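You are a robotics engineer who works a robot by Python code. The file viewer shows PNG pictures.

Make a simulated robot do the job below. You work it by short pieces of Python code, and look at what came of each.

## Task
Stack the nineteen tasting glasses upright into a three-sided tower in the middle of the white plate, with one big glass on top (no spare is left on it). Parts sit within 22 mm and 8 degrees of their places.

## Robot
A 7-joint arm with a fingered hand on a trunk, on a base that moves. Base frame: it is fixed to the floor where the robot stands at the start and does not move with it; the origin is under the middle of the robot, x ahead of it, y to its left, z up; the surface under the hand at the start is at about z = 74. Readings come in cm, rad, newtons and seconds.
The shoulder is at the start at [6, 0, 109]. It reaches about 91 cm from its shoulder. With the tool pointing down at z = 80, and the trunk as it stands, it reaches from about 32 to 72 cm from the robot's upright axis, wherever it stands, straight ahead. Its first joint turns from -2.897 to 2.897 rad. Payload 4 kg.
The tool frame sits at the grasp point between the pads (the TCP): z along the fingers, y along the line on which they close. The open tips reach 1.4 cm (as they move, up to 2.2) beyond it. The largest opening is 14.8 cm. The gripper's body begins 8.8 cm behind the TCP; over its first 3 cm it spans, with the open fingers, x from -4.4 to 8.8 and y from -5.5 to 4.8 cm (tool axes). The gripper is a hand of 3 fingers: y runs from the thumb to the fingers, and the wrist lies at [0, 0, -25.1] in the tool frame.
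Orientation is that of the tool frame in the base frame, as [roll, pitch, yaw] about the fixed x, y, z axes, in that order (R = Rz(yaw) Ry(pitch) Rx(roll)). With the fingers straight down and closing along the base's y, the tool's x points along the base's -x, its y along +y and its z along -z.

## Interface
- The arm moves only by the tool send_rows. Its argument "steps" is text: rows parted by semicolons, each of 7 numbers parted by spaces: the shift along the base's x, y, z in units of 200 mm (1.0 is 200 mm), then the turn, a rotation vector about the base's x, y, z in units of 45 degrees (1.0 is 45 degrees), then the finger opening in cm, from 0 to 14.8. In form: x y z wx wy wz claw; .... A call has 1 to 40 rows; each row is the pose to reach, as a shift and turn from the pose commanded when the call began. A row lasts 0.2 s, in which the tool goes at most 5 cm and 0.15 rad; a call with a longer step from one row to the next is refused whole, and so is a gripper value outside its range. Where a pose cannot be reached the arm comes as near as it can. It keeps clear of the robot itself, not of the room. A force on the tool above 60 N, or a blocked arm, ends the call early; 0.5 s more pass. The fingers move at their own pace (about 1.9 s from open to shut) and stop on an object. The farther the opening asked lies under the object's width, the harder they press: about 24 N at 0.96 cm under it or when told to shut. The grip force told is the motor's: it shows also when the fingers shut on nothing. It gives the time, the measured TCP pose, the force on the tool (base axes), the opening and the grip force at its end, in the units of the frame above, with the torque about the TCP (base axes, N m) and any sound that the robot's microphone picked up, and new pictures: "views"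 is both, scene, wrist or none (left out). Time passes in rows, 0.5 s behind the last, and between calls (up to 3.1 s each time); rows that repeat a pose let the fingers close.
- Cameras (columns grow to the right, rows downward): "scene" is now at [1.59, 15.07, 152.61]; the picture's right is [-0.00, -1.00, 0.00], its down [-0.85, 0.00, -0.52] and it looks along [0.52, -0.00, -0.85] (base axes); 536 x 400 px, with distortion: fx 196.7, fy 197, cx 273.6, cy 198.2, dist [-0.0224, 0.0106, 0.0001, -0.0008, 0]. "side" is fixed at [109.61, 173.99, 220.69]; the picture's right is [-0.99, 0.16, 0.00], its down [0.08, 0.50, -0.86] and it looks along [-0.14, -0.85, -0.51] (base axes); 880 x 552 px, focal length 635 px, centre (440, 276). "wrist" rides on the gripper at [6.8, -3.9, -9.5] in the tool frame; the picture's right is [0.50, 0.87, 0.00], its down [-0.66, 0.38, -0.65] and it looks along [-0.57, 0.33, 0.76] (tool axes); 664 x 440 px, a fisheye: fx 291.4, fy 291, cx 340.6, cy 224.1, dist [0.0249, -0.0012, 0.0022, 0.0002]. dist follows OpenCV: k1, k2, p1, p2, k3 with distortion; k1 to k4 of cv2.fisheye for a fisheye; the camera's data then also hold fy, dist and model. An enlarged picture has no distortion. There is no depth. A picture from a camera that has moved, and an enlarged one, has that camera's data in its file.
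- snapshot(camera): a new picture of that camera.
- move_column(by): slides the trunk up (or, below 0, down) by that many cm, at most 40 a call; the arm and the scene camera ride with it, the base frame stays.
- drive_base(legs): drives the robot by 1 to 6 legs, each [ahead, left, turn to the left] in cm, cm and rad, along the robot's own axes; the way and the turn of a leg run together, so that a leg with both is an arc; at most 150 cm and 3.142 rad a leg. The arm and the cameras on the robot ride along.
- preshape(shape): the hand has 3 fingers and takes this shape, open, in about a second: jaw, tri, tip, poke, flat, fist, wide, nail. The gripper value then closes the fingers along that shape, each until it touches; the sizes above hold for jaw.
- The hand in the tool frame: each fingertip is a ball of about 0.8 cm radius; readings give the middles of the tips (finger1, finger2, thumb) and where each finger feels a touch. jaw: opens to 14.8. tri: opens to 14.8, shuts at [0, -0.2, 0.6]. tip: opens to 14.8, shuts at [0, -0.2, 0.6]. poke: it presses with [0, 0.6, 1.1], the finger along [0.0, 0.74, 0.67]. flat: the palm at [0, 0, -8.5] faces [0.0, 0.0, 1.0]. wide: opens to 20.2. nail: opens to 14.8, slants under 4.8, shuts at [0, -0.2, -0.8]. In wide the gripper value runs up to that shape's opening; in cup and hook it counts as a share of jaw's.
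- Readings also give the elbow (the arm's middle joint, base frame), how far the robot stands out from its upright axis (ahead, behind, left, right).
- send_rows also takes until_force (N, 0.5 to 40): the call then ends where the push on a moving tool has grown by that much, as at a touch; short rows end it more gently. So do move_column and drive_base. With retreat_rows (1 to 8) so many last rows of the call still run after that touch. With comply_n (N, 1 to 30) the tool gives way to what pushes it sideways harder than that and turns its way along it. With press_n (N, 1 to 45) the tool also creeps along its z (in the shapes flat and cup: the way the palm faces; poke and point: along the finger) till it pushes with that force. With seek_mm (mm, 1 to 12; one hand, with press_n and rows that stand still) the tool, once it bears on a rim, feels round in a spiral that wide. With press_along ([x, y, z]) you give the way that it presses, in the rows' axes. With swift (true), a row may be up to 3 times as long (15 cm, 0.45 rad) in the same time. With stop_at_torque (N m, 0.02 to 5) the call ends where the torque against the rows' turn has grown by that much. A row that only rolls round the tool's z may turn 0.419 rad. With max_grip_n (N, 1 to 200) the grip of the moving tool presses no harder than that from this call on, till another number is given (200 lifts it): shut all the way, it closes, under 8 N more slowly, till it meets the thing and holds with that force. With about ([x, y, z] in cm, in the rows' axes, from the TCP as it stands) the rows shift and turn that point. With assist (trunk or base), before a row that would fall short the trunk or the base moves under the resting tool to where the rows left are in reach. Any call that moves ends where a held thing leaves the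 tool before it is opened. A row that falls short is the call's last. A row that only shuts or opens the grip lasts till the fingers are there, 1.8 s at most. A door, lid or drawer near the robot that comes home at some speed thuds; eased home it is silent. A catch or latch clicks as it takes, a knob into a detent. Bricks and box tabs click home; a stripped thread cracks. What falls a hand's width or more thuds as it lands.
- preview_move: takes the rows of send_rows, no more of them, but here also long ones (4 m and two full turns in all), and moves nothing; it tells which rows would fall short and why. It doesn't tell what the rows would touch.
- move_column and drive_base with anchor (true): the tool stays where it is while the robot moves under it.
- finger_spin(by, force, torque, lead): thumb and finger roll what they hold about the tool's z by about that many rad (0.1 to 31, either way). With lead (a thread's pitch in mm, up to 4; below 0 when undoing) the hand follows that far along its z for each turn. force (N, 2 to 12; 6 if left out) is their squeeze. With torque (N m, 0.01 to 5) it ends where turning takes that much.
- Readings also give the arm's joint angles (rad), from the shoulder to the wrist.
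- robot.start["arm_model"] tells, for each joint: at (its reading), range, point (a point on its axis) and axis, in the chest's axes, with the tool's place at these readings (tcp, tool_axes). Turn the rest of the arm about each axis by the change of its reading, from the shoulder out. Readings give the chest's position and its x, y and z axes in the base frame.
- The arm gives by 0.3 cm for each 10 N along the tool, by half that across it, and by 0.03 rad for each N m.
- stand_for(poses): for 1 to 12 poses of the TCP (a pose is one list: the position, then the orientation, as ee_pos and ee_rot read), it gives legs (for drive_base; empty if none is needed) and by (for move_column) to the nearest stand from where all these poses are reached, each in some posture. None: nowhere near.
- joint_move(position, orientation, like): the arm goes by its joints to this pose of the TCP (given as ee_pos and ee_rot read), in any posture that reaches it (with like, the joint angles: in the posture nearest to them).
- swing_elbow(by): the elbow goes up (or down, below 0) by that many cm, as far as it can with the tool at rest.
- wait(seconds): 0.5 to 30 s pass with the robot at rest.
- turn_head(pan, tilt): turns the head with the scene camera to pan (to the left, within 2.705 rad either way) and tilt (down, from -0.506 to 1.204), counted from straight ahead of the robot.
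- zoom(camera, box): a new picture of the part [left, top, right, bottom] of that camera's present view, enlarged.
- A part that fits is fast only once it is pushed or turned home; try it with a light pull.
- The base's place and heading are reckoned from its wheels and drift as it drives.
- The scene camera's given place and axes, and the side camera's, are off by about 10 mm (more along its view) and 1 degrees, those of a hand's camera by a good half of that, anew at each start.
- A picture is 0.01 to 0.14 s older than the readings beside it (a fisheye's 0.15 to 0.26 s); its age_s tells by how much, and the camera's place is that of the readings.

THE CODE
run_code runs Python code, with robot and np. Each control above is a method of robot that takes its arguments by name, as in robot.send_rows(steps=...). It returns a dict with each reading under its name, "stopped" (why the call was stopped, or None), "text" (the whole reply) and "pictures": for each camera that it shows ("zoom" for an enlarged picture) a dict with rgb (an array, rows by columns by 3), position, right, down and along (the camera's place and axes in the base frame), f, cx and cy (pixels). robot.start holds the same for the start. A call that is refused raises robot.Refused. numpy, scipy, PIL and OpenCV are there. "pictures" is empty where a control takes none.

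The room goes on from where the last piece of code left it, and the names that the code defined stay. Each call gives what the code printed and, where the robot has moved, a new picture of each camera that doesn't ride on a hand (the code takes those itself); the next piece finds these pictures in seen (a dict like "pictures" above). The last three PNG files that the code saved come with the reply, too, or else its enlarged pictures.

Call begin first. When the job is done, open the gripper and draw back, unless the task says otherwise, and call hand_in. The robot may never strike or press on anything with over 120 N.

Request:
begin()

```text
The code runs in /workdir/runs/start0.
time: 0.0
ee_pos: [39.49, -3.57, 103.81]
ee_rot: [-3.142, 0.0, 3.141]
force: [0.0, 0.0, 0.3]
wrist_torque: [-0.04, 0.0, -0.02]
width: 14.8
gripper_force: 0.1
shape: jaw
fingertips: [[7.11, 4.15, 0.62], [-7.1, 4.08, 0.62], [-0.01, -8.24, 0.54]]
joint angles: [-0.072, 0.014, -0.178, 2.105, 0.003, 1.023, -1.679]
elbow: [10.14, -0.4, 142.53]
trunk travel left (down, up): [-52.5, 6.5]
robot x, y, heading: [0.15, 0.17, -0.004]
stands out: [47.7, 28.5, 32.9, 26.1]
chest position: [-0.06, 0.06, 108.94]
chest axes: [[1.0, 0.0, 0.0], [0.0, 1.0, -0.0001], [0.0, 0.0001, 1.0]]
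head pan, tilt: [-0.003, 1.025]
at 0 s; pictures: scene, side
```

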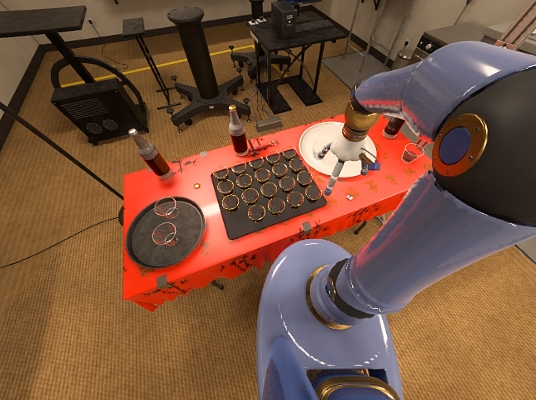

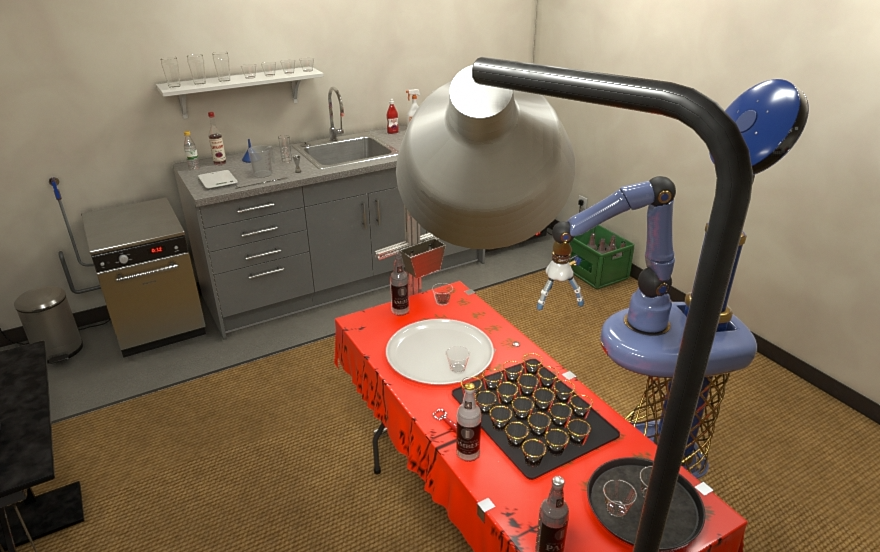

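```python
import numpy as np, cv2, json, os
from PIL import Image
print(robot.start.keys())
print(robot.start['text'] if 'text' in robot.start else '')
print(robot.start['arm_model'])
for k,v in robot.start['pictures'].items():
    print(k,{a:(b if a!='rgb' else b.shape) for a,b in v.items()})
def save(p,name):
    Image.fromarray(p['rgb'] if isinstance(p,dict) else p).save(name)
r=robot.zoom(camera='side',box=[370,260,590,480]); z1=r['pictures']['zoom']; save(z1,'a.png'); print({a:(b if a!='rgb' else b.shape) for a,b in z1.items()})
r=robot.zoom(camera='scene',box=[200,100,440,250]); z2=r['pictures']['zoom']; save(z2,'b.png')
r=robot.zoom(camera='scene',box=[110,120,270,280]); z3=r['pictures']['zoom']; save(z3,'c.png')
```

```text
dict_keys(['stopped', 'text', 'time', 'ee_pos', 'ee_rot', 'force', 'wrist_torque', 'width', 'gripper_force', 'shape', 'fingertips', 'joint angles', 'elbow', 'trunk travel left (down, up)', 'robot x, y, heading', 'stands out', 'chest position', 'chest axes', 'head pan, tilt', 'pictures', 'arm_model'])
time: 0.0
ee_pos: [39.49, -3.57, 103.81]
ee_rot: [-3.142, 0.0, 3.141]
force: [0.0, 0.0, 0.3]
wrist_torque: [-0.04, 0.0, -0.02]
width: 14.8
gripper_force: 0.1
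shape: jaw
fingertips: [[7.11, 4.15, 0.62], [-7.1, 4.08, 0.62], [-0.01, -8.24, 0.54]]
joint angles: [-0.072, 0.014, -0.178, 2.105, 0.003, 1.023, -1.679]
elbow: [10.14, -0.4, 142.53]
trunk travel left (down, up): [-52.5, 6.5]
robot x, y, heading: [0.15, 0.17, -0.004]
stands out: [47.7, 28.5, 32.9, 26.1]
chest position: [-0.06, 0.06, 108.94]
chest axes: [[1.0, 0.0, 0.0], [0.0, 1.0, -0.0001], [0.0, 0.0001, 1.0]]
head pan, tilt: [-0.003, 1.025]
{'at': [-0.07086, 0.01431, -0.17837, 2.10539, 0.00297, 1.02206, -1.6797], 'range': [[-2.86234, 2.86234], [-1.46608, 2.05949], [-2.56563, 2.56563], [0.03491, 2.56563], [-2.86234, 2.86234], [-2.00713, 2.00713], [-3.00197, 3.00197]], 'point': [[6.0, -0.01, -16.17], [6.0, -0.01, 0.02], [6.14, 0.0, 10.12], [10.11, -0.37, 33.62], [20.78, -1.52, 31.34], [39.43, -3.56, 19.87], [39.43, -3.56, 12.87]], 'axis': [[0.0, 0.0001, -1.0], [-0.0709, 0.9975, 0.0001], [0.0143, 0.001, 0.9999], [0.1072, 0.9942, -0.0025], [0.8481, -0.0928, -0.5216], [0.1088, 0.9941, 0.0], [0.0, 0.0, -1.0]], 'slides': [False, False, False, False, False, False, False], 'tcp': [39.43, -3.56, -5.2], 'tool_axes': [[-1.0, 0.0, 0.0], [0.0, 1.0, 0.0], [0.0, 0.0, -1.0]]}
scene {'position': array([  1.59,  15.07, 152.61]), 'right': array([-4.2e-03, -1.0e+00,  1.0e-04]), 'down': array([-0.8546,  0.0036, -0.5192]), 'along': array([ 0.5192, -0.0022, -0.8547]), 'f': 196.7, 'cx': 273.6, 'cy': 198.2, 'fy': 197.0, 'dist': array([-0.0224,  0.0106,  0.0001, -0.0008,  0.    ]), 'model': 'radial', 'age_s': 0.085, 'rgb': (400, 536, 3)}
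wrist {'position': array([ 32.52,  -7.44, 113.2 ]), 'right': array([-4.988e-01,  8.667e-01,  3.000e-04]), 'down': array([0.6562, 0.3774, 0.6535]), 'along': array([ 0.5662,  0.3261, -0.757 ]), 'f': 291.4, 'cx': 340.6, 'cy': 224.1, 'fy': 291.0, 'dist': array([ 0.0249, -0.0012,  0.0022,  0.0002]), 'model': 'fisheye', 'age_s': 0.216, 'rgb': (440, 664, 3)}
side {'position': array([109.61, 173.99, 220.69]), 'right': array([-0.9869,  0.1611,  0.    ]), 'down': array([ 0.0814,  0.4985, -0.8631]), 'along': array([-0.139 , -0.8518, -0.5051]), 'f': 634.6, 'cx': 440.0, 'cy': 276.0, 'age_s': 0.115, 'rgb': (552, 880, 3)}
{'position': array([109.61, 173.99, 220.69]), 'right': array([-0.9869,  0.1611,  0.    ]), 'down': array([ 0.0814,  0.4985, -0.8631]), 'along': array([-0.139 , -0.8518, -0.5051]), 'f': 1592.1, 'cx': 339.6, 'cy': 40.1, 'age_s': 0.115, 'rgb': (552, 880, 3)}
at 0 s; pictures: a.png, b.png, c.png
```

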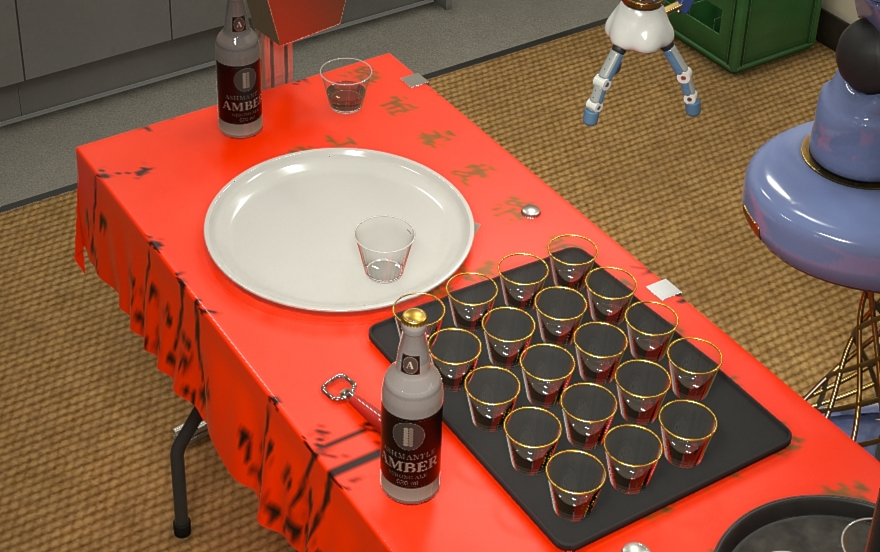

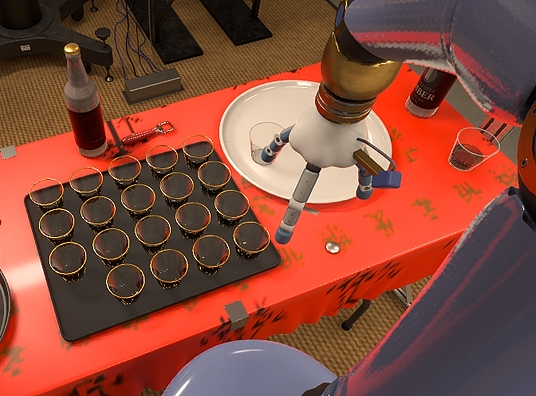

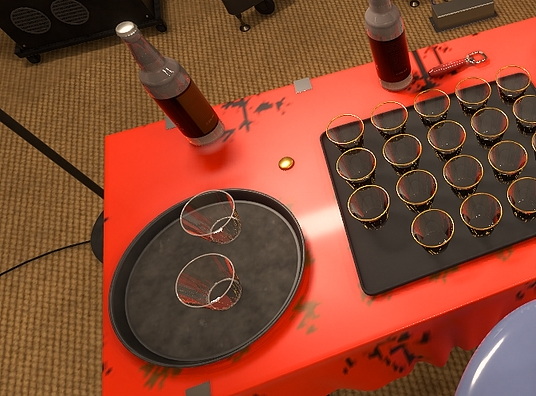

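```python
r=robot.zoom(camera='side',box=[380,270,520,390]); z1=r['pictures']['zoom']; save(z1,'a.png')
r=robot.zoom(camera='side',box=[570,450,720,552]); z2=r['pictures']['zoom']; save(z2,'b.png')
r=robot.snapshot(camera='wrist'); z3=r['pictures']['wrist']; save(z3,'c.png')
print(r['text'])
import time
```

```text
taken
at 0 s; pictures: a.png, b.png, c.png
```

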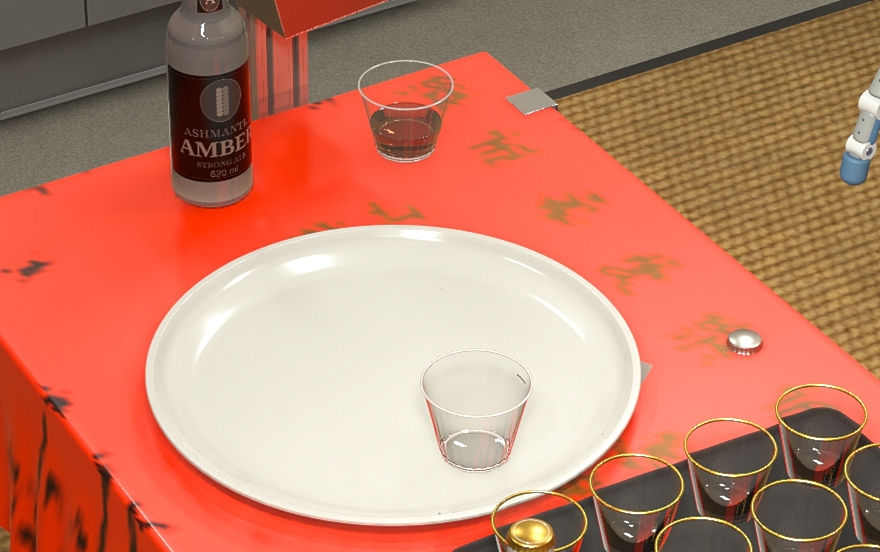

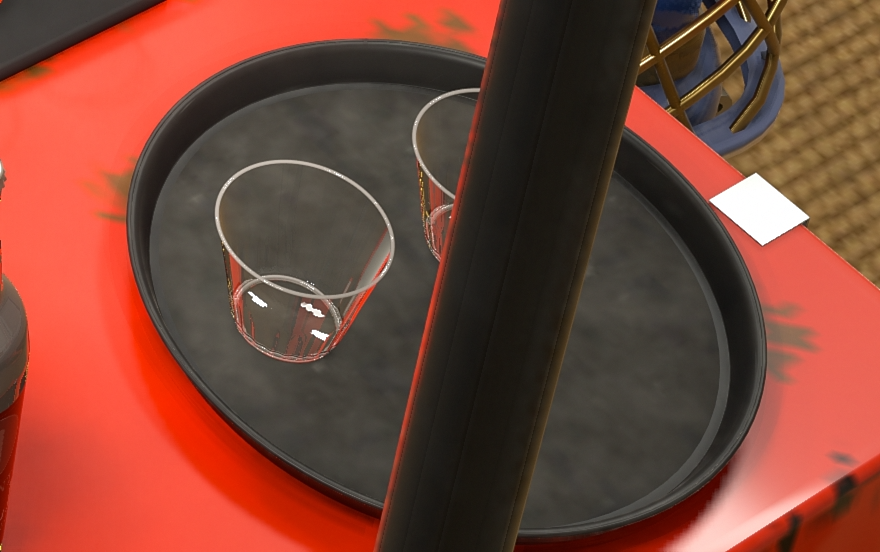

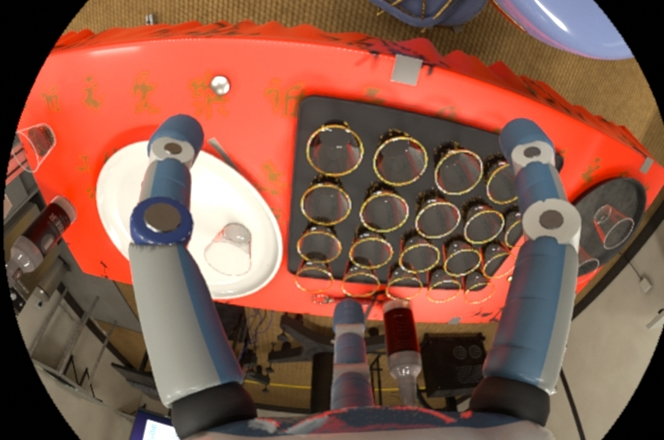

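```python
from scipy.spatial.transform import Rotation as Rot
from scipy.optimize import least_squares
import pickle
np.set_printoptions(precision=3,suppress=True,linewidth=160)
def camR(p): return np.array([p['right'],p['down'],p['along']],float)  # rows
def proj(p,X):
    X=np.atleast_2d(X).astype(float); c=(X-np.array(p['position']))@camR(p).T
    fx=p['f']; fy=p.get('fy',fx); m=p.get('model')
    if m=='fisheye':
        r=np.hypot(c[:,0],c[:,1]); th=np.arctan2(r,c[:,2]); k=p['dist']
        td=th*(1+k[0]*th**2+k[1]*th**4+k[2]*th**6+k[3]*th**8); s=td/np.maximum(r,1e-9)
        x=c[:,0]*s;y=c[:,1]*s
    else:
        x=c[:,0]/c[:,2];y=c[:,1]/c[:,2]
        if m=='radial':
            k1,k2,p1,p2,k3=p['dist']; r2=x*x+y*y; d=1+k1*r2+k2*r2**2+k3*r2**3
            x,y=x*d+2*p1*x*y+p2*(r2+2*x*x), y*d+p1*(r2+2*y*y)+2*p2*x*y
    return np.c_[fx*x+p['cx'],fy*y+p['cy']]
def ray(p,uv):
    uv=np.atleast_2d(uv).astype(float); fx=p['f']; fy=p.get('fy',fx); m=p.get('model')
    x=(uv[:,0]-p['cx'])/fx;y=(uv[:,1]-p['cy'])/fy
    if m=='fisheye':
        td=np.hypot(x,y); th=td.copy(); k=p['dist']
        for i in range(20): th=td/(1+k[0]*th**2+k[1]*th**4+k[2]*th**6+k[3]*th**8)
        s=np.sin(th)/np.maximum(td,1e-9); c=np.c_[x*s,y*s,np.cos(th)]
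    else:
        if m=='radial':
            k1,k2,p1,p2,k3=p['dist']; x0,y0=x.copy(),y.copy()
            for i in range(30):
                r2=x*x+y*y; d=1+k1*r2+k2*r2**2+k3*r2**3
                x,y=(x0-2*p1*x*y-p2*(r2+2*x*x))/d,(y0-p1*(r2+2*y*y)-2*p2*x*y)/d
        c=np.c_[x,y,np.ones_like(x)]; c/=np.linalg.norm(c,axis=1)[:,None]
    return c@camR(p)
def onz(p,uv,z):
    d=ray(p,uv); o=np.array(p['position']); t=(z-o[2])/d[:,2]; return o+d*t[:,None]
S=robot.start['pictures']
print('table corners side',onz(S['side'],[[335,318],[459,282],[746,521]],74))
print('table corners scene',onz(S['scene'],[[124,176],[123,297]],74))
print('plate',onz(S['side'],[[386,351],[494,351],[440,319],[440,384]],75.5))
print('mat',onz(S['scene'],[[211,175],[228,240],[327,205],[297,148]],74.3))
print('bottles',onz(S['scene'],[[163,177],[242,152],[389,134]],74))
print('tray glasses',onz(S['scene'],[[170,214],[170,238]],74.3))
print('bottles side',onz(S['side'],[[400,312],[468,456],[443,303],[458,369],[617,509]],74))
r=robot.zoom(camera='side',box=[470,350,600,470]); save(r['pictures']['zoom'],'a.png')
r=robot.zoom(camera='scene',box=[210,140,330,230]); save(r['pictures']['zoom'],'b.png')
r=robot.zoom(camera='side',box=[435,335,485,380]); save(r['pictures']['zoom'],'c.png')
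```

```text
table corners side [[117.353 -46.6    74.   ]
 [ 61.659 -66.729  74.   ]
 [  7.517  72.21   74.   ]]
table corners scene [[62.799 90.536 74.   ]
 [ 7.889 69.387 74.   ]]
plate [[ 98.752 -18.908  75.5  ]
 [ 58.585 -12.351  75.5  ]
 [ 75.222 -36.748  75.5  ]
 [ 81.741   3.196  75.5  ]]
mat [[62.918 46.273 74.3  ]
 [29.061 33.79  74.3  ]
 [45.429 -9.534 74.3  ]
 [81.503  1.799 74.3  ]]
bottles [[ 62.038  70.438  74.   ]
 [ 78.896  31.997  74.   ]
 [ 93.297 -53.417  74.   ]]
tray glasses [[41.12  61.102 74.3  ]
 [29.963 58.11  74.3  ]]
bottles side [[ 90.501 -46.728  74.   ]
 [ 78.419  36.419  74.   ]
 [ 71.652 -50.674  74.   ]
 [ 73.595  -5.817  74.   ]
 [ 41.016  62.663  74.   ]]
at 0 s; pictures: a.png, b.png, c.png
```

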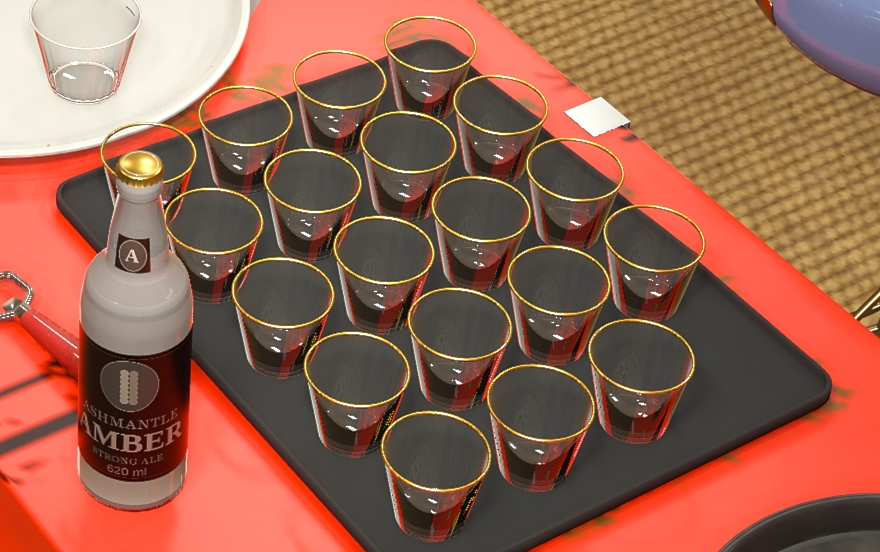

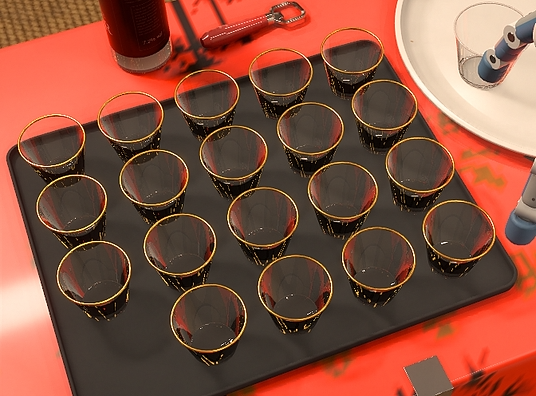

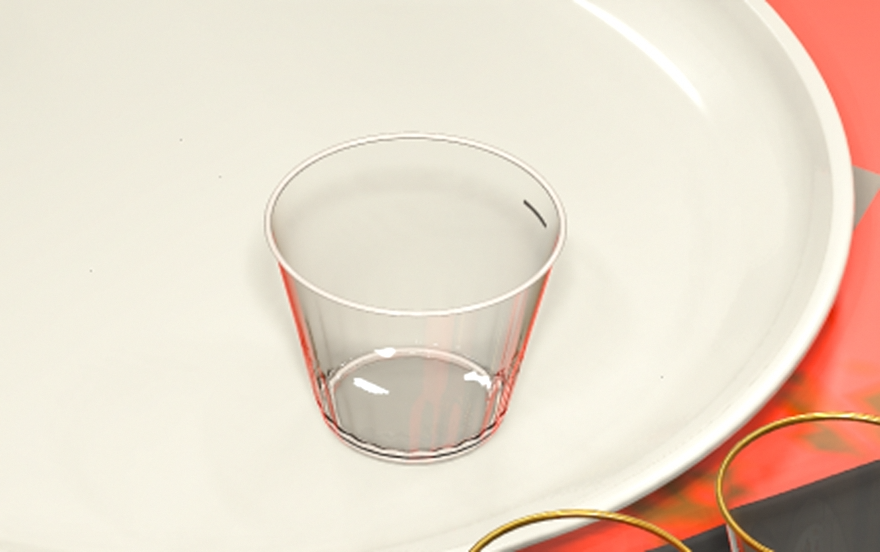

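```python
def rows(L): return '; '.join(' '.join('%.5f'%x for x in r) for r in L)
def hold(w,n=5,**k):
    return robot.send_rows(steps=rows([[0,0,0,0,0,0,w]]*n),**k)
for w in [10,8,7,6,4]:
    r=hold(w); print(w,r['width'],r['fingertips'])
r=hold(7)
print(r['text'])
r=robot.zoom(camera='side',box=[520,230,610,320]); save(r['pictures']['zoom'],'a.png')
r=robot.zoom(camera='side',box=[560,260,800,500]); save(r['pictures']['zoom'],'b.png')
r=robot.snapshot(camera='wrist'); save(r['pictures']['wrist'],'c.png')
```

```text
10 9.9 [[5.02, 2.83, 0.63], [-4.95, 2.94, 0.61], [0.03, -5.8, 0.57]]
8 7.99 [[4.09, 2.44, 0.6], [-4.06, 2.45, 0.57], [0.02, -4.77, 0.57]]
7 6.87 [[3.56, 2.18, 0.62], [-3.6, 2.11, 0.55], [0.0, -4.31, 0.59]]
6 6.05 [[3.26, 1.92, 0.62], [-3.3, 1.9, 0.69], [-0.1, -3.75, 0.6]]
4 3.89 [[2.44, 1.44, 0.59], [-2.4, 1.38, 0.56], [0.02, -2.85, 0.57]]
time: 10.3
ee_pos: [39.49, -3.57, 103.81]
ee_rot: [-3.142, 0.0, 3.141]
force: [-0.1, 0.3, 0.5]
mean force: [-0.22, 0.14, 0.08]
wrist_torque: [0.0, -0.01, -0.01]
width: 6.96
gripper_force: 0.0
shape: jaw
fingertips: [[3.65, 2.14, 0.57], [-3.69, 2.09, 0.64], [0.0, -4.3, 0.55]]
joint angles: [-0.072, 0.014, -0.178, 2.105, 0.003, 1.023, -1.679]
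elbow: [10.14, -0.4, 142.53]
joints allow a turn about the tool's z of: [4.538, -1.222]
trunk travel left (down, up): [-52.5, 6.5]
robot x, y, heading: [0.15, 0.17, -0.004]
stands out: [46.5, 28.5, 32.9, 26.1]
chest position: [-0.06, 0.06, 108.94]
chest axes: [[1.0, 0.0, 0.0], [0.0, 1.0, -0.0001], [0.0, 0.0001, 1.0]]
head pan, tilt: [-0.003, 1.025]
at 10 s; pictures: scene, side, a.png, b.png, c.png
```

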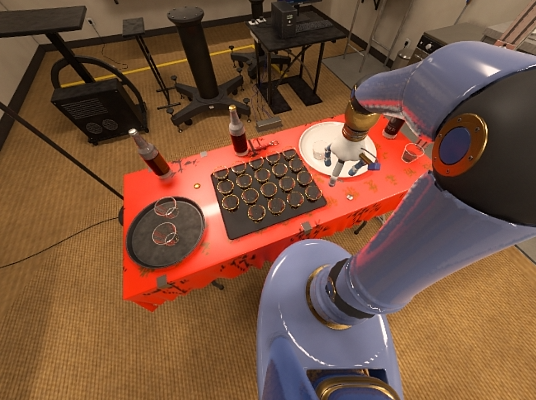

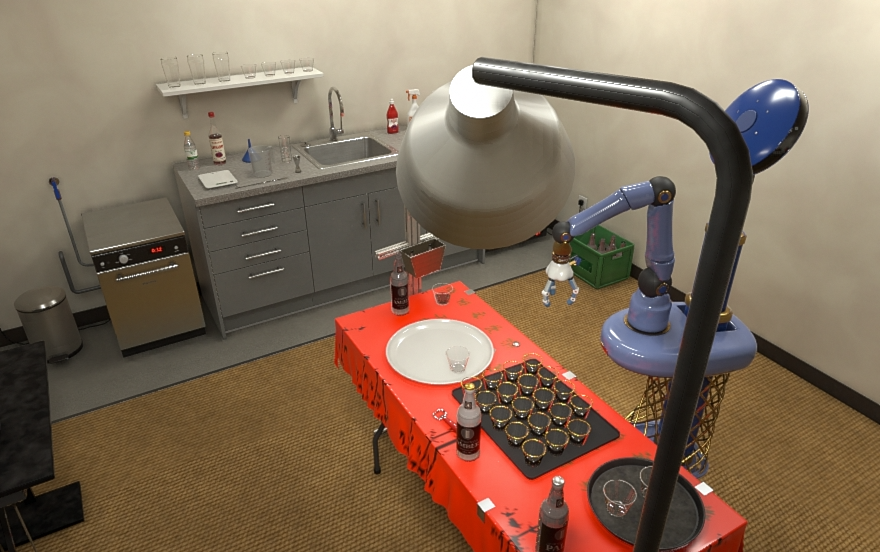

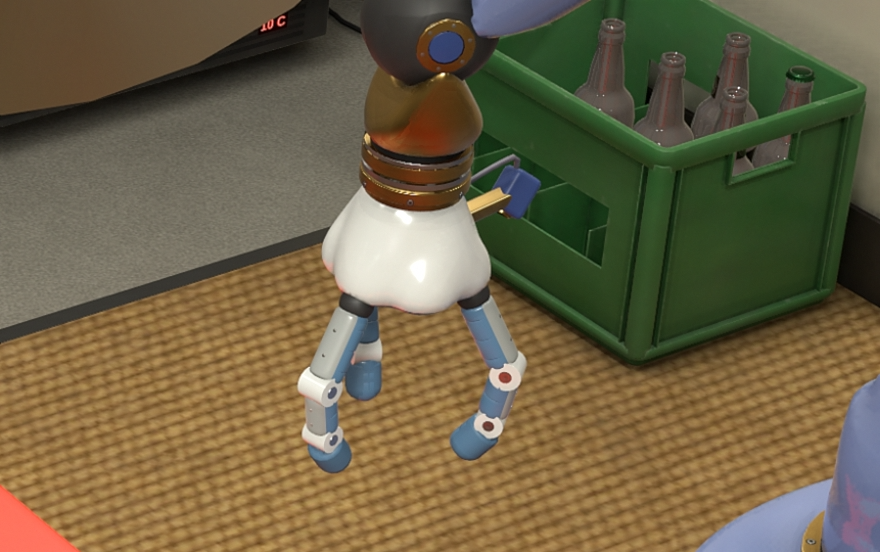

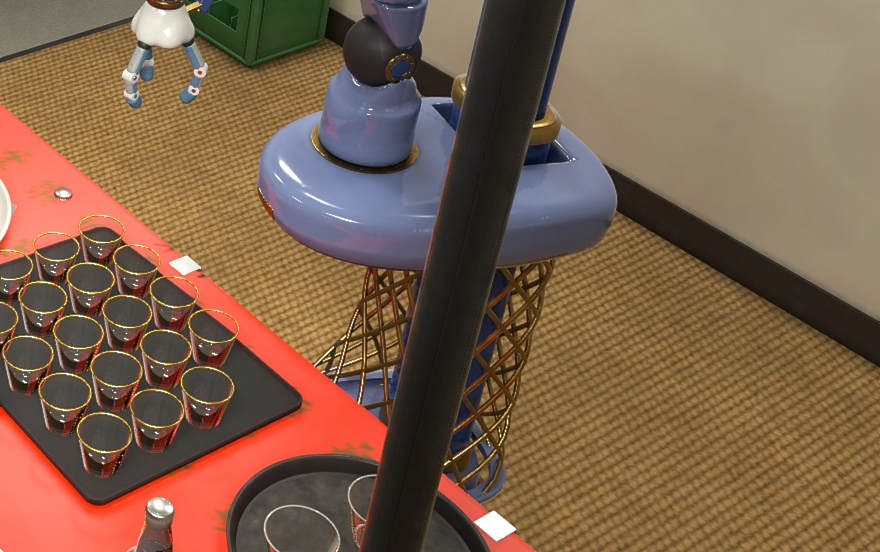

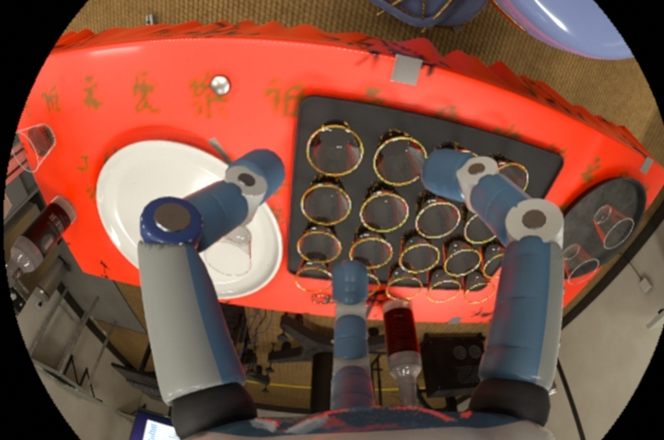

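```python
class St: pass
st=St(); st.r=r=hold(14.8,n=6); st.w=14.8
def Rtool(r): return Rot.from_euler('xyz',r['ee_rot'])
def Rdown(psi): # psi: turn about base z from the start orientation
    return Rot.from_euler('z',psi)*Rot.from_matrix(np.diag([-1.,1,-1]))
def psi_of(r):
    M=Rtool(r).as_matrix(); return np.arctan2(-M[1,0],-M[0,0])
st.p=np.array(r['ee_pos']); st.R=Rtool(r)   # commanded pose
def mkrows(p,R,w,vmax=3.0,amax=0.12,smooth=True,tail=0,rv=None):
    d=np.array(p,float)-st.p
    if rv is None: rv=(R*st.R.inv()).as_rotvec()
    k=1.5 if smooth else 1.0
    n=int(max(1,np.ceil(k*np.linalg.norm(d)/vmax),np.ceil(k*np.linalg.norm(rv)/amax)))
    if smooth and n>1: n=max(n,3)
    L=[]
    for i in range(1,n+1):
        s=i/n
        if smooth: s=s*s*(3-2*s)
        L.append(list(d*s/20)+list(rv*s/(np.pi/4))+[w])
    return L+[L[-1]]*tail
def move(p=None,R=None,w=None,vmax=4.0,amax=0.14,smooth=True,tail=0,rv=None,quiet=False,**k):
    if p is None: p=st.p
    if rv is not None: R=Rot.from_rotvec(rv)*st.R
    if R is None: R=st.R
    if w is None: w=st.w
    L=mkrows(p,R,w,vmax,amax,smooth,tail,rv)
    if len(L)>40:
        if rv is None: rv=(R*st.R.inv()).as_rotvec()
        r=move((st.p+np.array(p))/2,None,w,vmax,amax,smooth,0,rv/2,quiet,**k)
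        if r['stopped']: return r
        return move(p,R,w,vmax,amax,smooth,tail,None,quiet,**k)
    r=robot.send_rows(steps=rows(L),**k); st.r=r; st.w=w
    e=np.linalg.norm(np.array(r['ee_pos'])-p)
    if r['stopped'] or e>0.6:
        if not quiet: print('!! stopped',r['stopped'],'err',round(e,2),r['ee_pos'],r['force'])
        st.p=np.array(r['ee_pos']); st.R=Rtool(r)
    else:
        st.p=np.array(p,float); st.R=R
    return r
def rd(r=None):
    r=r or st.r
    print('t',r['time'],'pos',r['ee_pos'],'rot',r['ee_rot'],'F',r['force'],'w',r['width'],'gf',r['gripper_force'],'q',r['joint angles'])
cal=[]
def grab(tag=''):
    r=st.r
    s=robot.snapshot(camera='wrist')['pictures']['wrist']
    return dict(tag=tag,pos=np.array(r['ee_pos']),rot=np.array(r['ee_rot']),pic=s,cmd=(st.p.copy(),st.R.as_matrix()))
r=move([50,12,100],Rdown(0),tail=3); rd()
c=grab(); cal.append(c); save(c['pic'],'a.png')
print({a:(b if a!='rgb' else b.shape) for a,b in c['pic'].items()})
z=robot.zoom(camera='wrist',box=[180,60,520,285])['pictures']['zoom']; save(z,'b.png')
print({a:(b if a!='rgb' else b.shape) for a,b in z.items()})
```

```text
t 15.0 pos [49.92, 11.81, 100.03] rot [-3.142, 0.0, 3.141] F [-0.2, -0.2, -0.3] w 14.73 gf 0.1 q [-0.284, 0.384, -0.026, 1.735, 0.01, 1.025, -1.316]
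{'position': array([ 43.16,   8.14, 109.47]), 'right': array([-0.5  ,  0.866,  0.001]), 'down': array([0.656, 0.378, 0.654]), 'along': array([ 0.566,  0.327, -0.757]), 'f': 291.4, 'cx': 340.6, 'cy': 224.1, 'fy': 291.0, 'dist': array([ 0.025, -0.001,  0.002,  0.   ]), 'model': 'fisheye', 'age_s': 0.212, 'rgb': (440, 664, 3)}
{'position': array([ 43.16,   8.14, 109.47]), 'right': array([-0.5  ,  0.866,  0.001]), 'down': array([0.656, 0.378, 0.654]), 'along': array([ 0.566,  0.327, -0.757]), 'f': 449.0, 'cx': 308.4, 'cy': 440.5, 'age_s': 0.212, 'rgb': (664, 664, 3)}
at 15 s; pictures: scene, side, a.png, b.png
```

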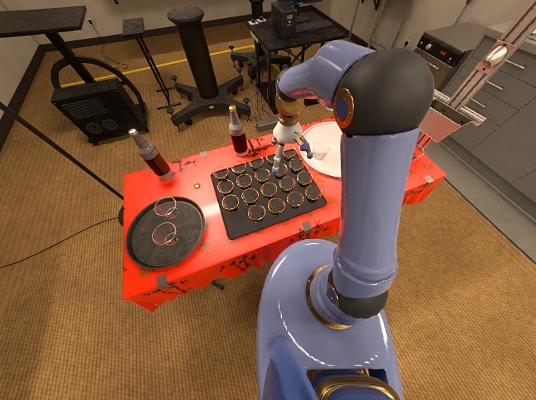

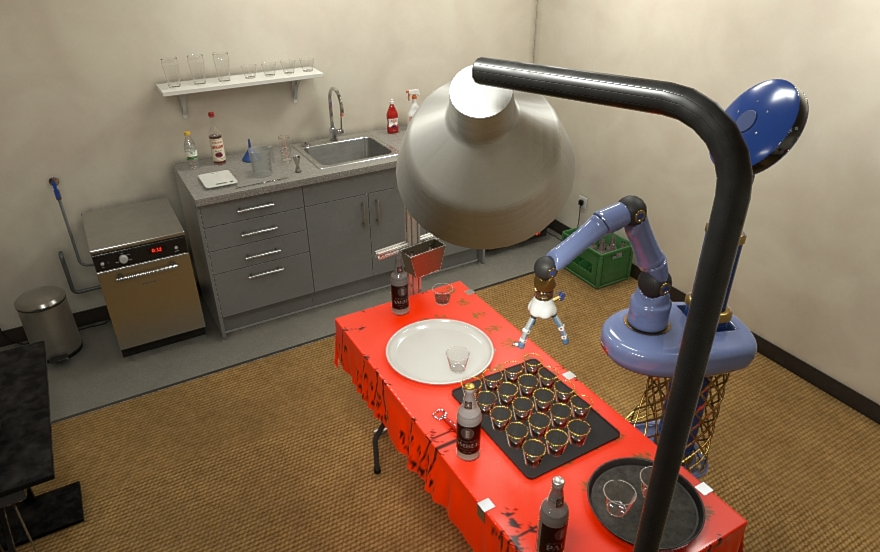

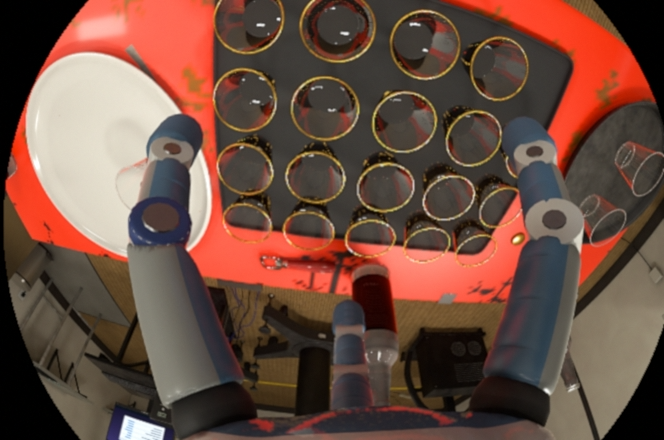

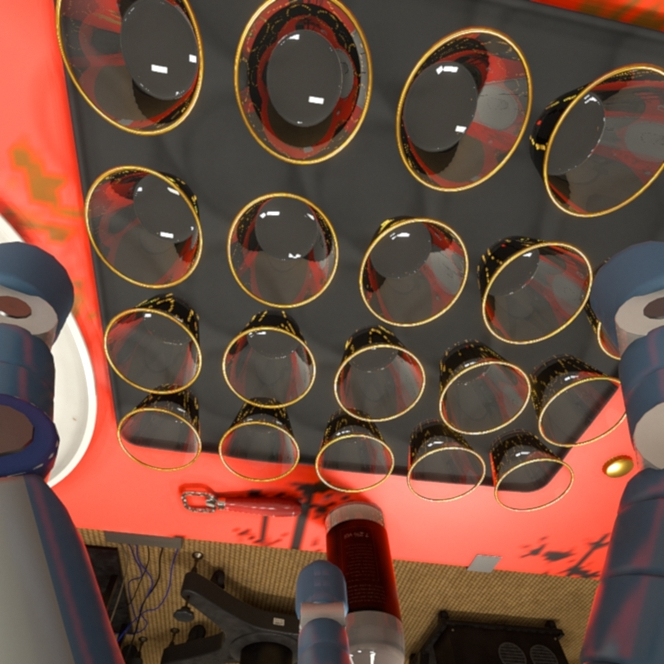

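```python
def grab(tag='',boxes=([175,20,505,350],)):
    r=st.r
    zs=[robot.zoom(camera='wrist',box=list(b))['pictures']['zoom'] for b in boxes]
    return dict(tag=tag,pos=np.array(r['ee_pos']),rot=np.array(r['ee_rot']),q=np.array(r['joint angles']),chest=np.array(r['chest position']),pics=zs,cmd=(st.p.copy(),st.R.as_matrix()))
cal=[grab()]
poses=[([50,12,92],0),([55,18,92],-0.8),([55,14,96],0.8),([58,12,92],1.6),([58,14,100],2.6),([52,16,90],3.3),([48,20,98],1.2),([46,6,90],0.3)]
psi=0
for p,a in poses:
    r=move(p,rv=np.array([0,0,a-psi]),tail=3); psi=a; rd()
    cal.append(grab())
im=np.vstack([np.hstack([cv2.resize(c['pics'][0]['rgb'],(440,440)) for c in cal[i*3:i*3+3]]) for i in range(3)])
save(im,'a.png')
```

```text
t 16.3 pos [50.11, 11.98, 92.02] rot [-3.142, 0.0, 3.141] F [1.4, -0.2, 0.2] w 14.73 gf 0.0 q [-0.276, 0.51, -0.014, 1.815, 0.009, 0.817, -1.314]
t 18.8 pos [54.91, 18.05, 92.07] rot [-3.141, -0.001, 2.342] F [0.5, 0.1, -0.5] w 14.73 gf 0.1 q [-0.494, 0.682, -0.206, 1.522, 0.159, 0.955, -0.529]
t 23.1 pos [54.96, 14.07, 95.95] rot [-3.136, -0.002, -2.346] F [0.3, -1.3, 0.0] w 14.73 gf 0.1 q [-0.157, 0.586, 0.176, 1.55, -0.12, 1.014, -1.998]
t 25.6 pos [57.83, 11.87, 91.94] rot [3.141, -0.003, -1.545] F [-0.4, 0.5, -0.2] w 14.73 gf 0.1 q [-0.014, 0.726, 0.321, 1.47, -0.257, 0.99, -2.766]
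!! stopped None err 1.46 [57.83, 13.68, 98.59] [-0.3, -0.2, -0.6]
t 28.4 pos [57.83, 13.68, 98.59] rot [3.141, 0.001, -0.71] F [-0.3, -0.2, -0.6] w 14.74 gf 0.1 q [0.394, 1.527, 1.937, 1.388, -1.595, 1.939, -3.007]
!! stopped None err 10.38 [57.66, 13.55, 98.35] [0.7, -0.1, 0.1]
t 29.8 pos [57.66, 13.55, 98.35] rot [3.14, 0.0, -0.7] F [0.7, -0.1, 0.1] w 14.74 gf 0.0 q [0.407, 1.531, 1.913, 1.407, -1.587, 1.916, -3.009]
t 35.1 pos [48.18, 19.93, 97.84] rot [3.14, 0.005, -2.803] F [0.4, -0.2, 0.0] w 14.74 gf 0.0 q [0.445, 1.169, 1.588, 1.731, -1.175, 1.524, -0.63]
t 37.8 pos [46.19, 6.07, 89.94] rot [3.14, 0.001, 2.588] F [0.2, -1.0, -0.3] w 14.74 gf 0.1 q [0.841, 1.161, 1.445, 2.033, -1.246, 1.286, 0.105]
at 38 s; pictures: scene, side, a.png
```

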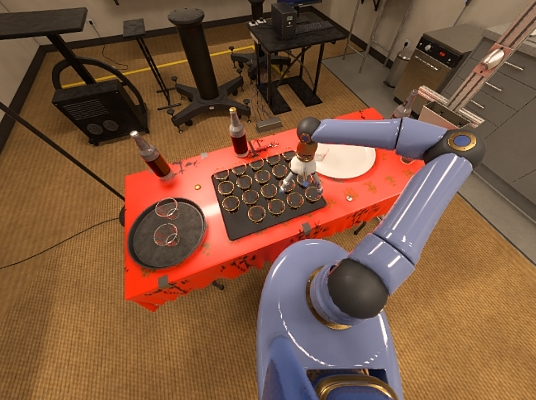

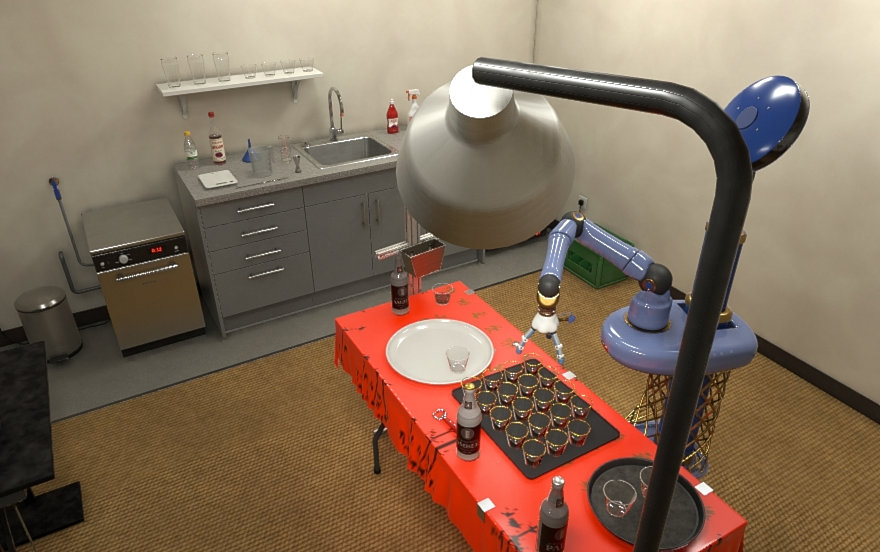

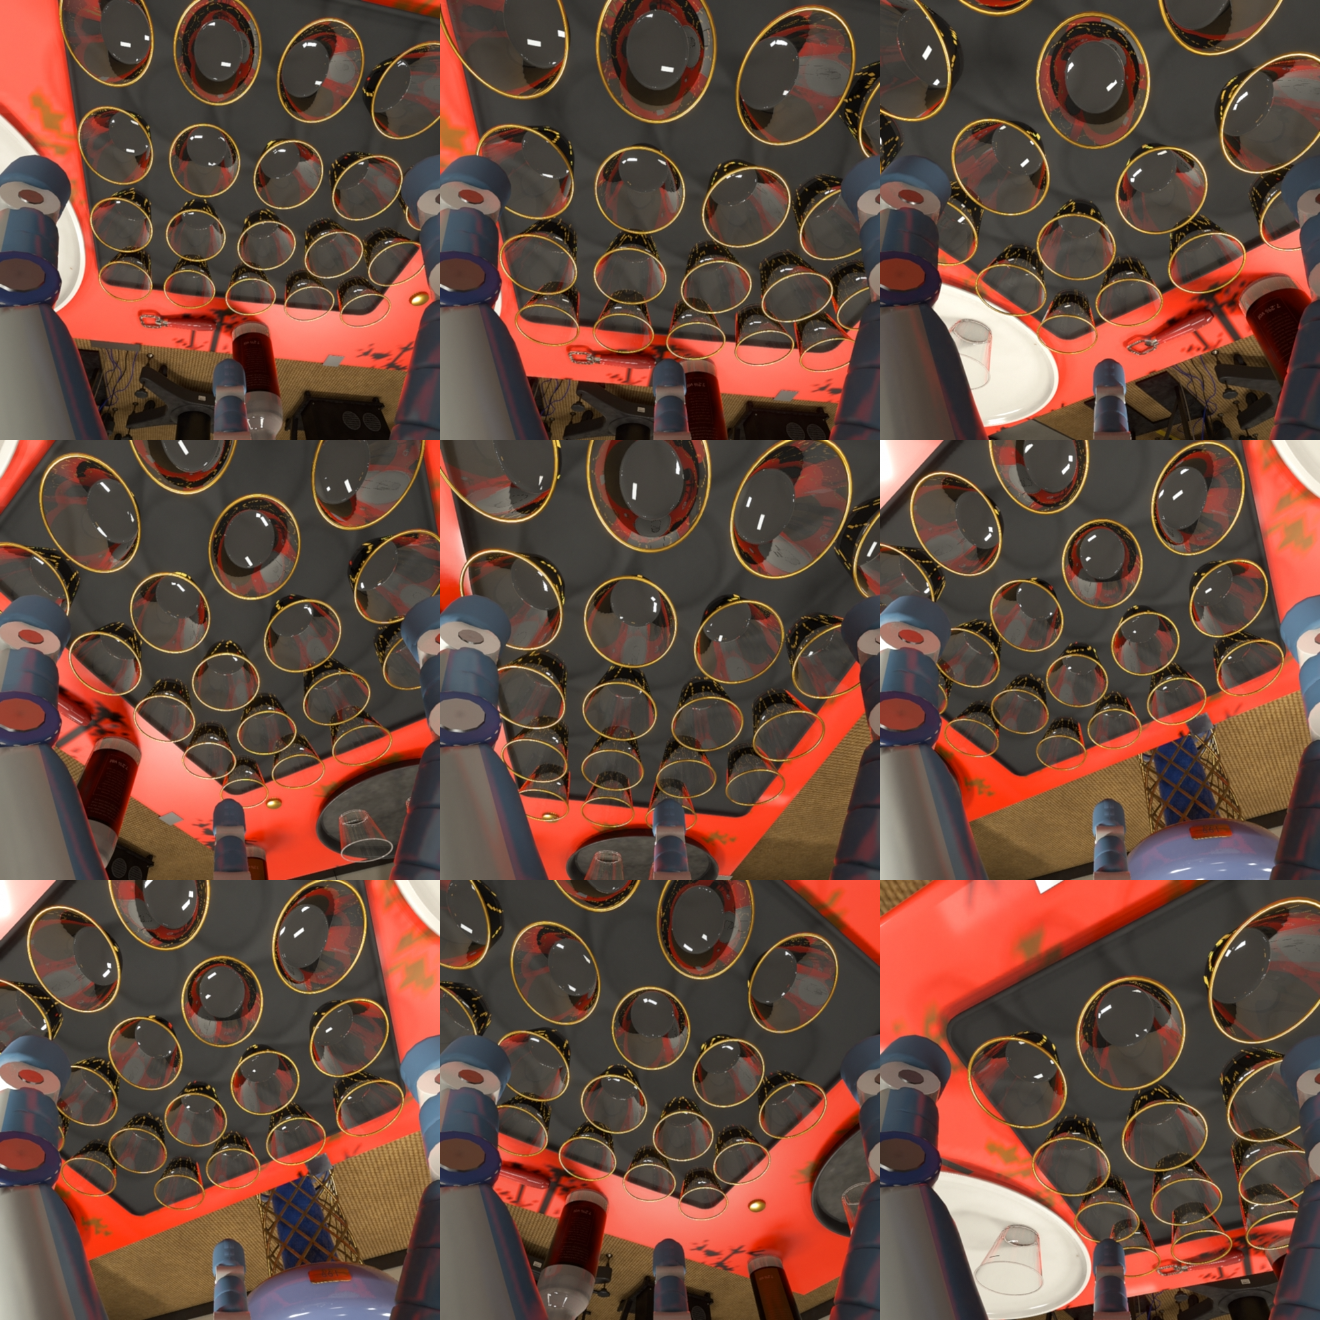

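```python
r=move([50,12,98],Rdown(-0.5),tail=1); rd(); print(r['elbow'])
r=robot.swing_elbow(by=30); rd(r); print(r['elbow'],r['stopped'],r['chest position'])
st.r=r
psi=-0.5
for p,a in [([58,14,94],-1.6),([56,20,98],-2.4),([60,20,92],-3.2),([52,14,90],-1.2)]:
    r=move(p,rv=np.array([0,0,a-psi]),tail=3); psi=a; rd(); print(r['elbow'],r['chest position'])
    cal.append(grab())
```

```text
t 39.3 pos [49.91, 12.22, 97.99] rot [3.141, 0.002, 2.64] F [-0.1, -0.4, 0.1] w 14.74 gf 0.1 q [0.642, 1.094, 1.539, 1.773, -1.112, 1.45, 0.026]
[32.24, -15.08, 125.11]
t 41.2 pos [49.99, 12.01, 97.93] rot [-3.139, -0.002, 2.64] F [-0.1, 0.3, 1.0] w 14.74 gf 0.0 q [0.044, 0.457, 0.398, 1.768, -0.211, 0.962, -0.63]
[23.88, 0.5, 138.62] None [0.03, -0.03, 109.97]
t 44.3 pos [58.04, 14.04, 94.0] rot [-3.14, 0.002, 1.545] F [-0.3, 0.7, -0.3] w 14.74 gf 0.0 q [-0.188, 0.71, 0.12, 1.426, -0.096, 1.014, 0.354]
[30.0, 4.75, 132.86] [0.02, -0.01, 109.97]
t 46.8 pos [56.03, 20.09, 97.92] rot [3.141, 0.004, 0.744] F [1.1, 0.3, 0.2] w 14.74 gf 0.0 q [-0.415, 0.658, -0.052, 1.381, 0.033, 1.107, 1.185]
[27.57, 9.24, 134.36] [0.02, -0.01, 109.97]
t 49.3 pos [60.1, 20.22, 91.84] rot [3.14, 0.004, -0.053] F [-0.1, 0.5, 0.1] w 14.74 gf 0.2 q [-0.48, 0.862, -0.22, 1.22, 0.19, 1.084, 1.871]
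[31.24, 12.14, 129.28] [0.02, 0.0, 109.97]
t 54.4 pos [52.03, 14.13, 89.87] rot [3.141, 0.002, 1.94] F [-0.4, -1.0, 0.1] w 14.74 gf 0.0 q [-0.129, 0.634, 0.225, 1.731, -0.188, 0.798, 0.077]
[28.5, 4.02, 134.88] [0.02, -0.01, 109.97]
at 54 s; pictures: scene, side, 049_zoom.png, 051_zoom.png, 053_zoom.png
```

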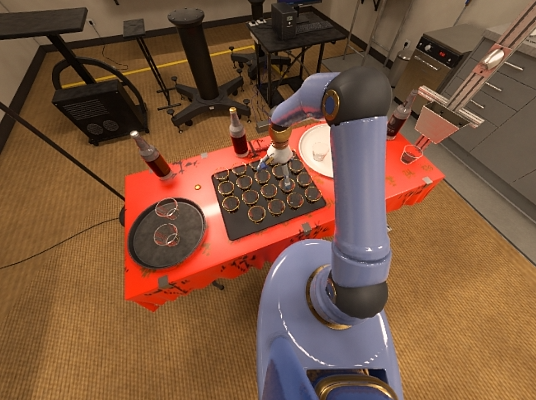

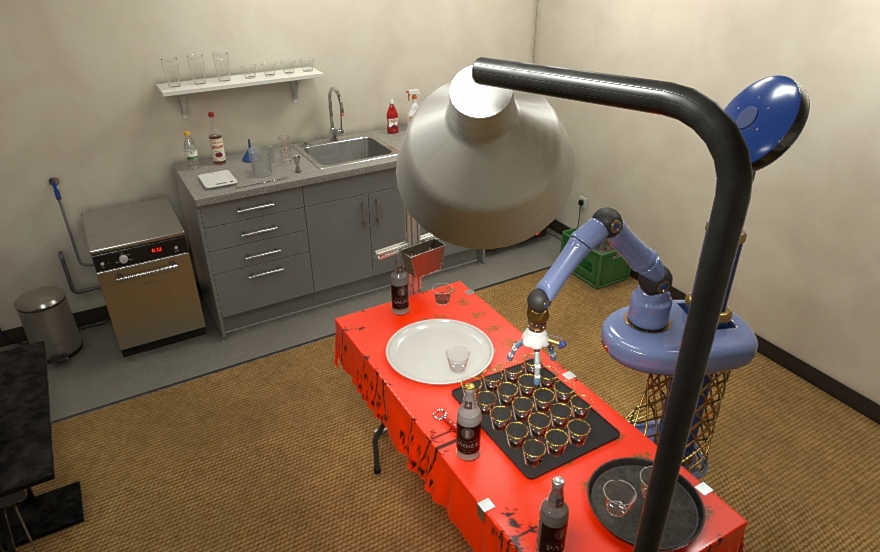

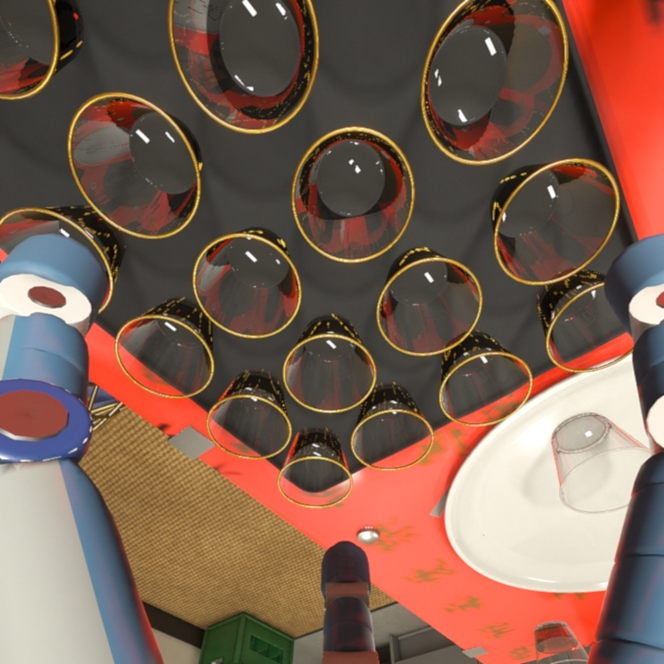

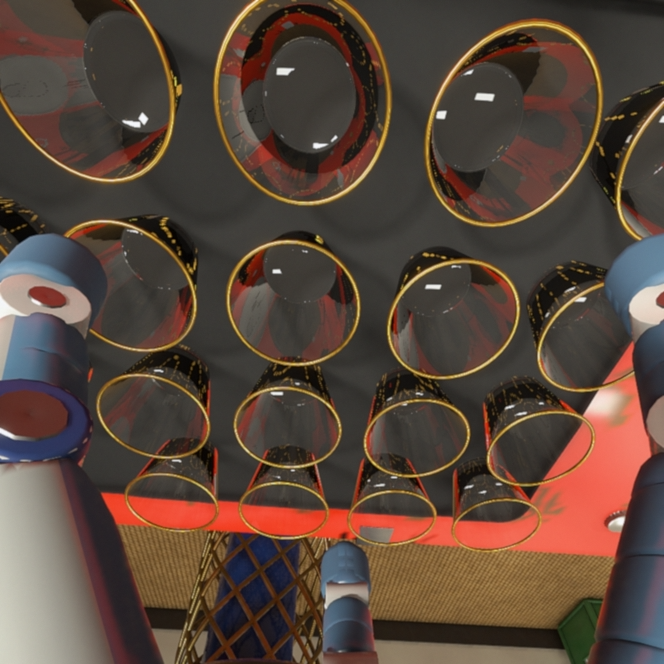

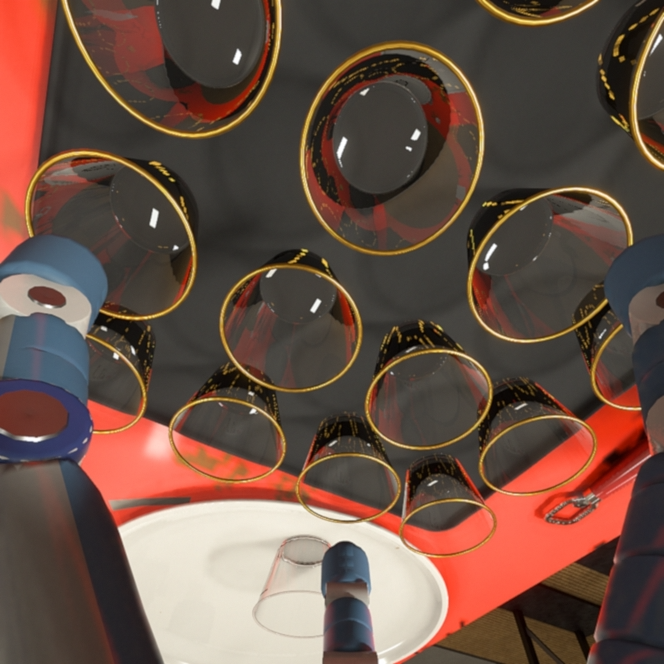

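```python
from scipy.ndimage import map_coordinates, gaussian_filter, maximum_filter
def gold(rgb):
    f=rgb.astype(np.float32); R,G,B=f[...,0],f[...,1],f[...,2]
    g=np.minimum(R,G)-B
    return cv2.GaussianBlur(g,(0,0),0.8)
# nominal camera in tool frame
a=np.radians(40.83)
c_r=np.array([0.5,np.sqrt(3)/2,0]); u=np.array([-np.sqrt(3)/2,0.5,0])
c_a=u*np.sin(a)+np.array([0,0,1])*np.cos(a); c_d=np.cross(c_a,c_r)
CR0=np.array([c_r,c_d,c_a]); CP0=np.array([6.8,-3.9,-9.5]); print(CR0)
st.cx=np.zeros(6)
def campic(pic,P,Rm,cx=None):
    cx=st.cx if cx is None else cx
    CR=CR0@Rot.from_rotvec(cx[3:]).as_matrix().T
    q=dict(pic); q['position']=P+Rm@(CP0+cx[:3]); A=CR@Rm.T
    q['right'],q['down'],q['along']=A; return q
def circ(c,r,n=120):
    t=np.linspace(0,2*np.pi,n,endpoint=False); return np.c_[c[0]+r*np.cos(t),c[1]+r*np.sin(t),np.full(n,c[2])]
def topview(p,z,x0,x1,y0,y1,res=0.1,img=None):
    xs=np.arange(x1,x0,-res); ys=np.arange(y1,y0,-res)
    X,Y=np.meshgrid(xs,ys,indexing='ij'); P=np.c_[X.ravel(),Y.ravel(),np.full(X.size,z)]
    uv=proj(p,P); bad=((P-p['position'])@np.array(p['along']))<1; uv[bad]=-100
    uv=uv.astype(np.float32).reshape(X.shape+(2,))
    return cv2.remap(p['rgb'] if img is None else img,uv[...,0],uv[...,1],cv2.INTER_LINEAR),xs,ys
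for c in cal:
    c['Rm']=Rot.from_euler('xyz',c['rot']).as_matrix(); c['g']=gold(c['pics'][0]['rgb'])
ims=[]
for z in [79,80,81,82]:
    A=[topview(campic(c['pics'][0],c['pos'],c['Rm']),z,30,80,-10,45,img=np.clip(c['g'],0,100))[0] for c in (cal[0],cal[5],cal[10])]
    ims.append((np.dstack(A)*2.5).astype(np.uint8))
save(np.vstack([np.hstack(ims[:2]),np.hstack(ims[2:])]),'a.png')
```

```text
[[ 0.5    0.866  0.   ]
 [-0.655  0.378 -0.654]
 [-0.566  0.327  0.757]]
at 54 s; pictures: a.png
```

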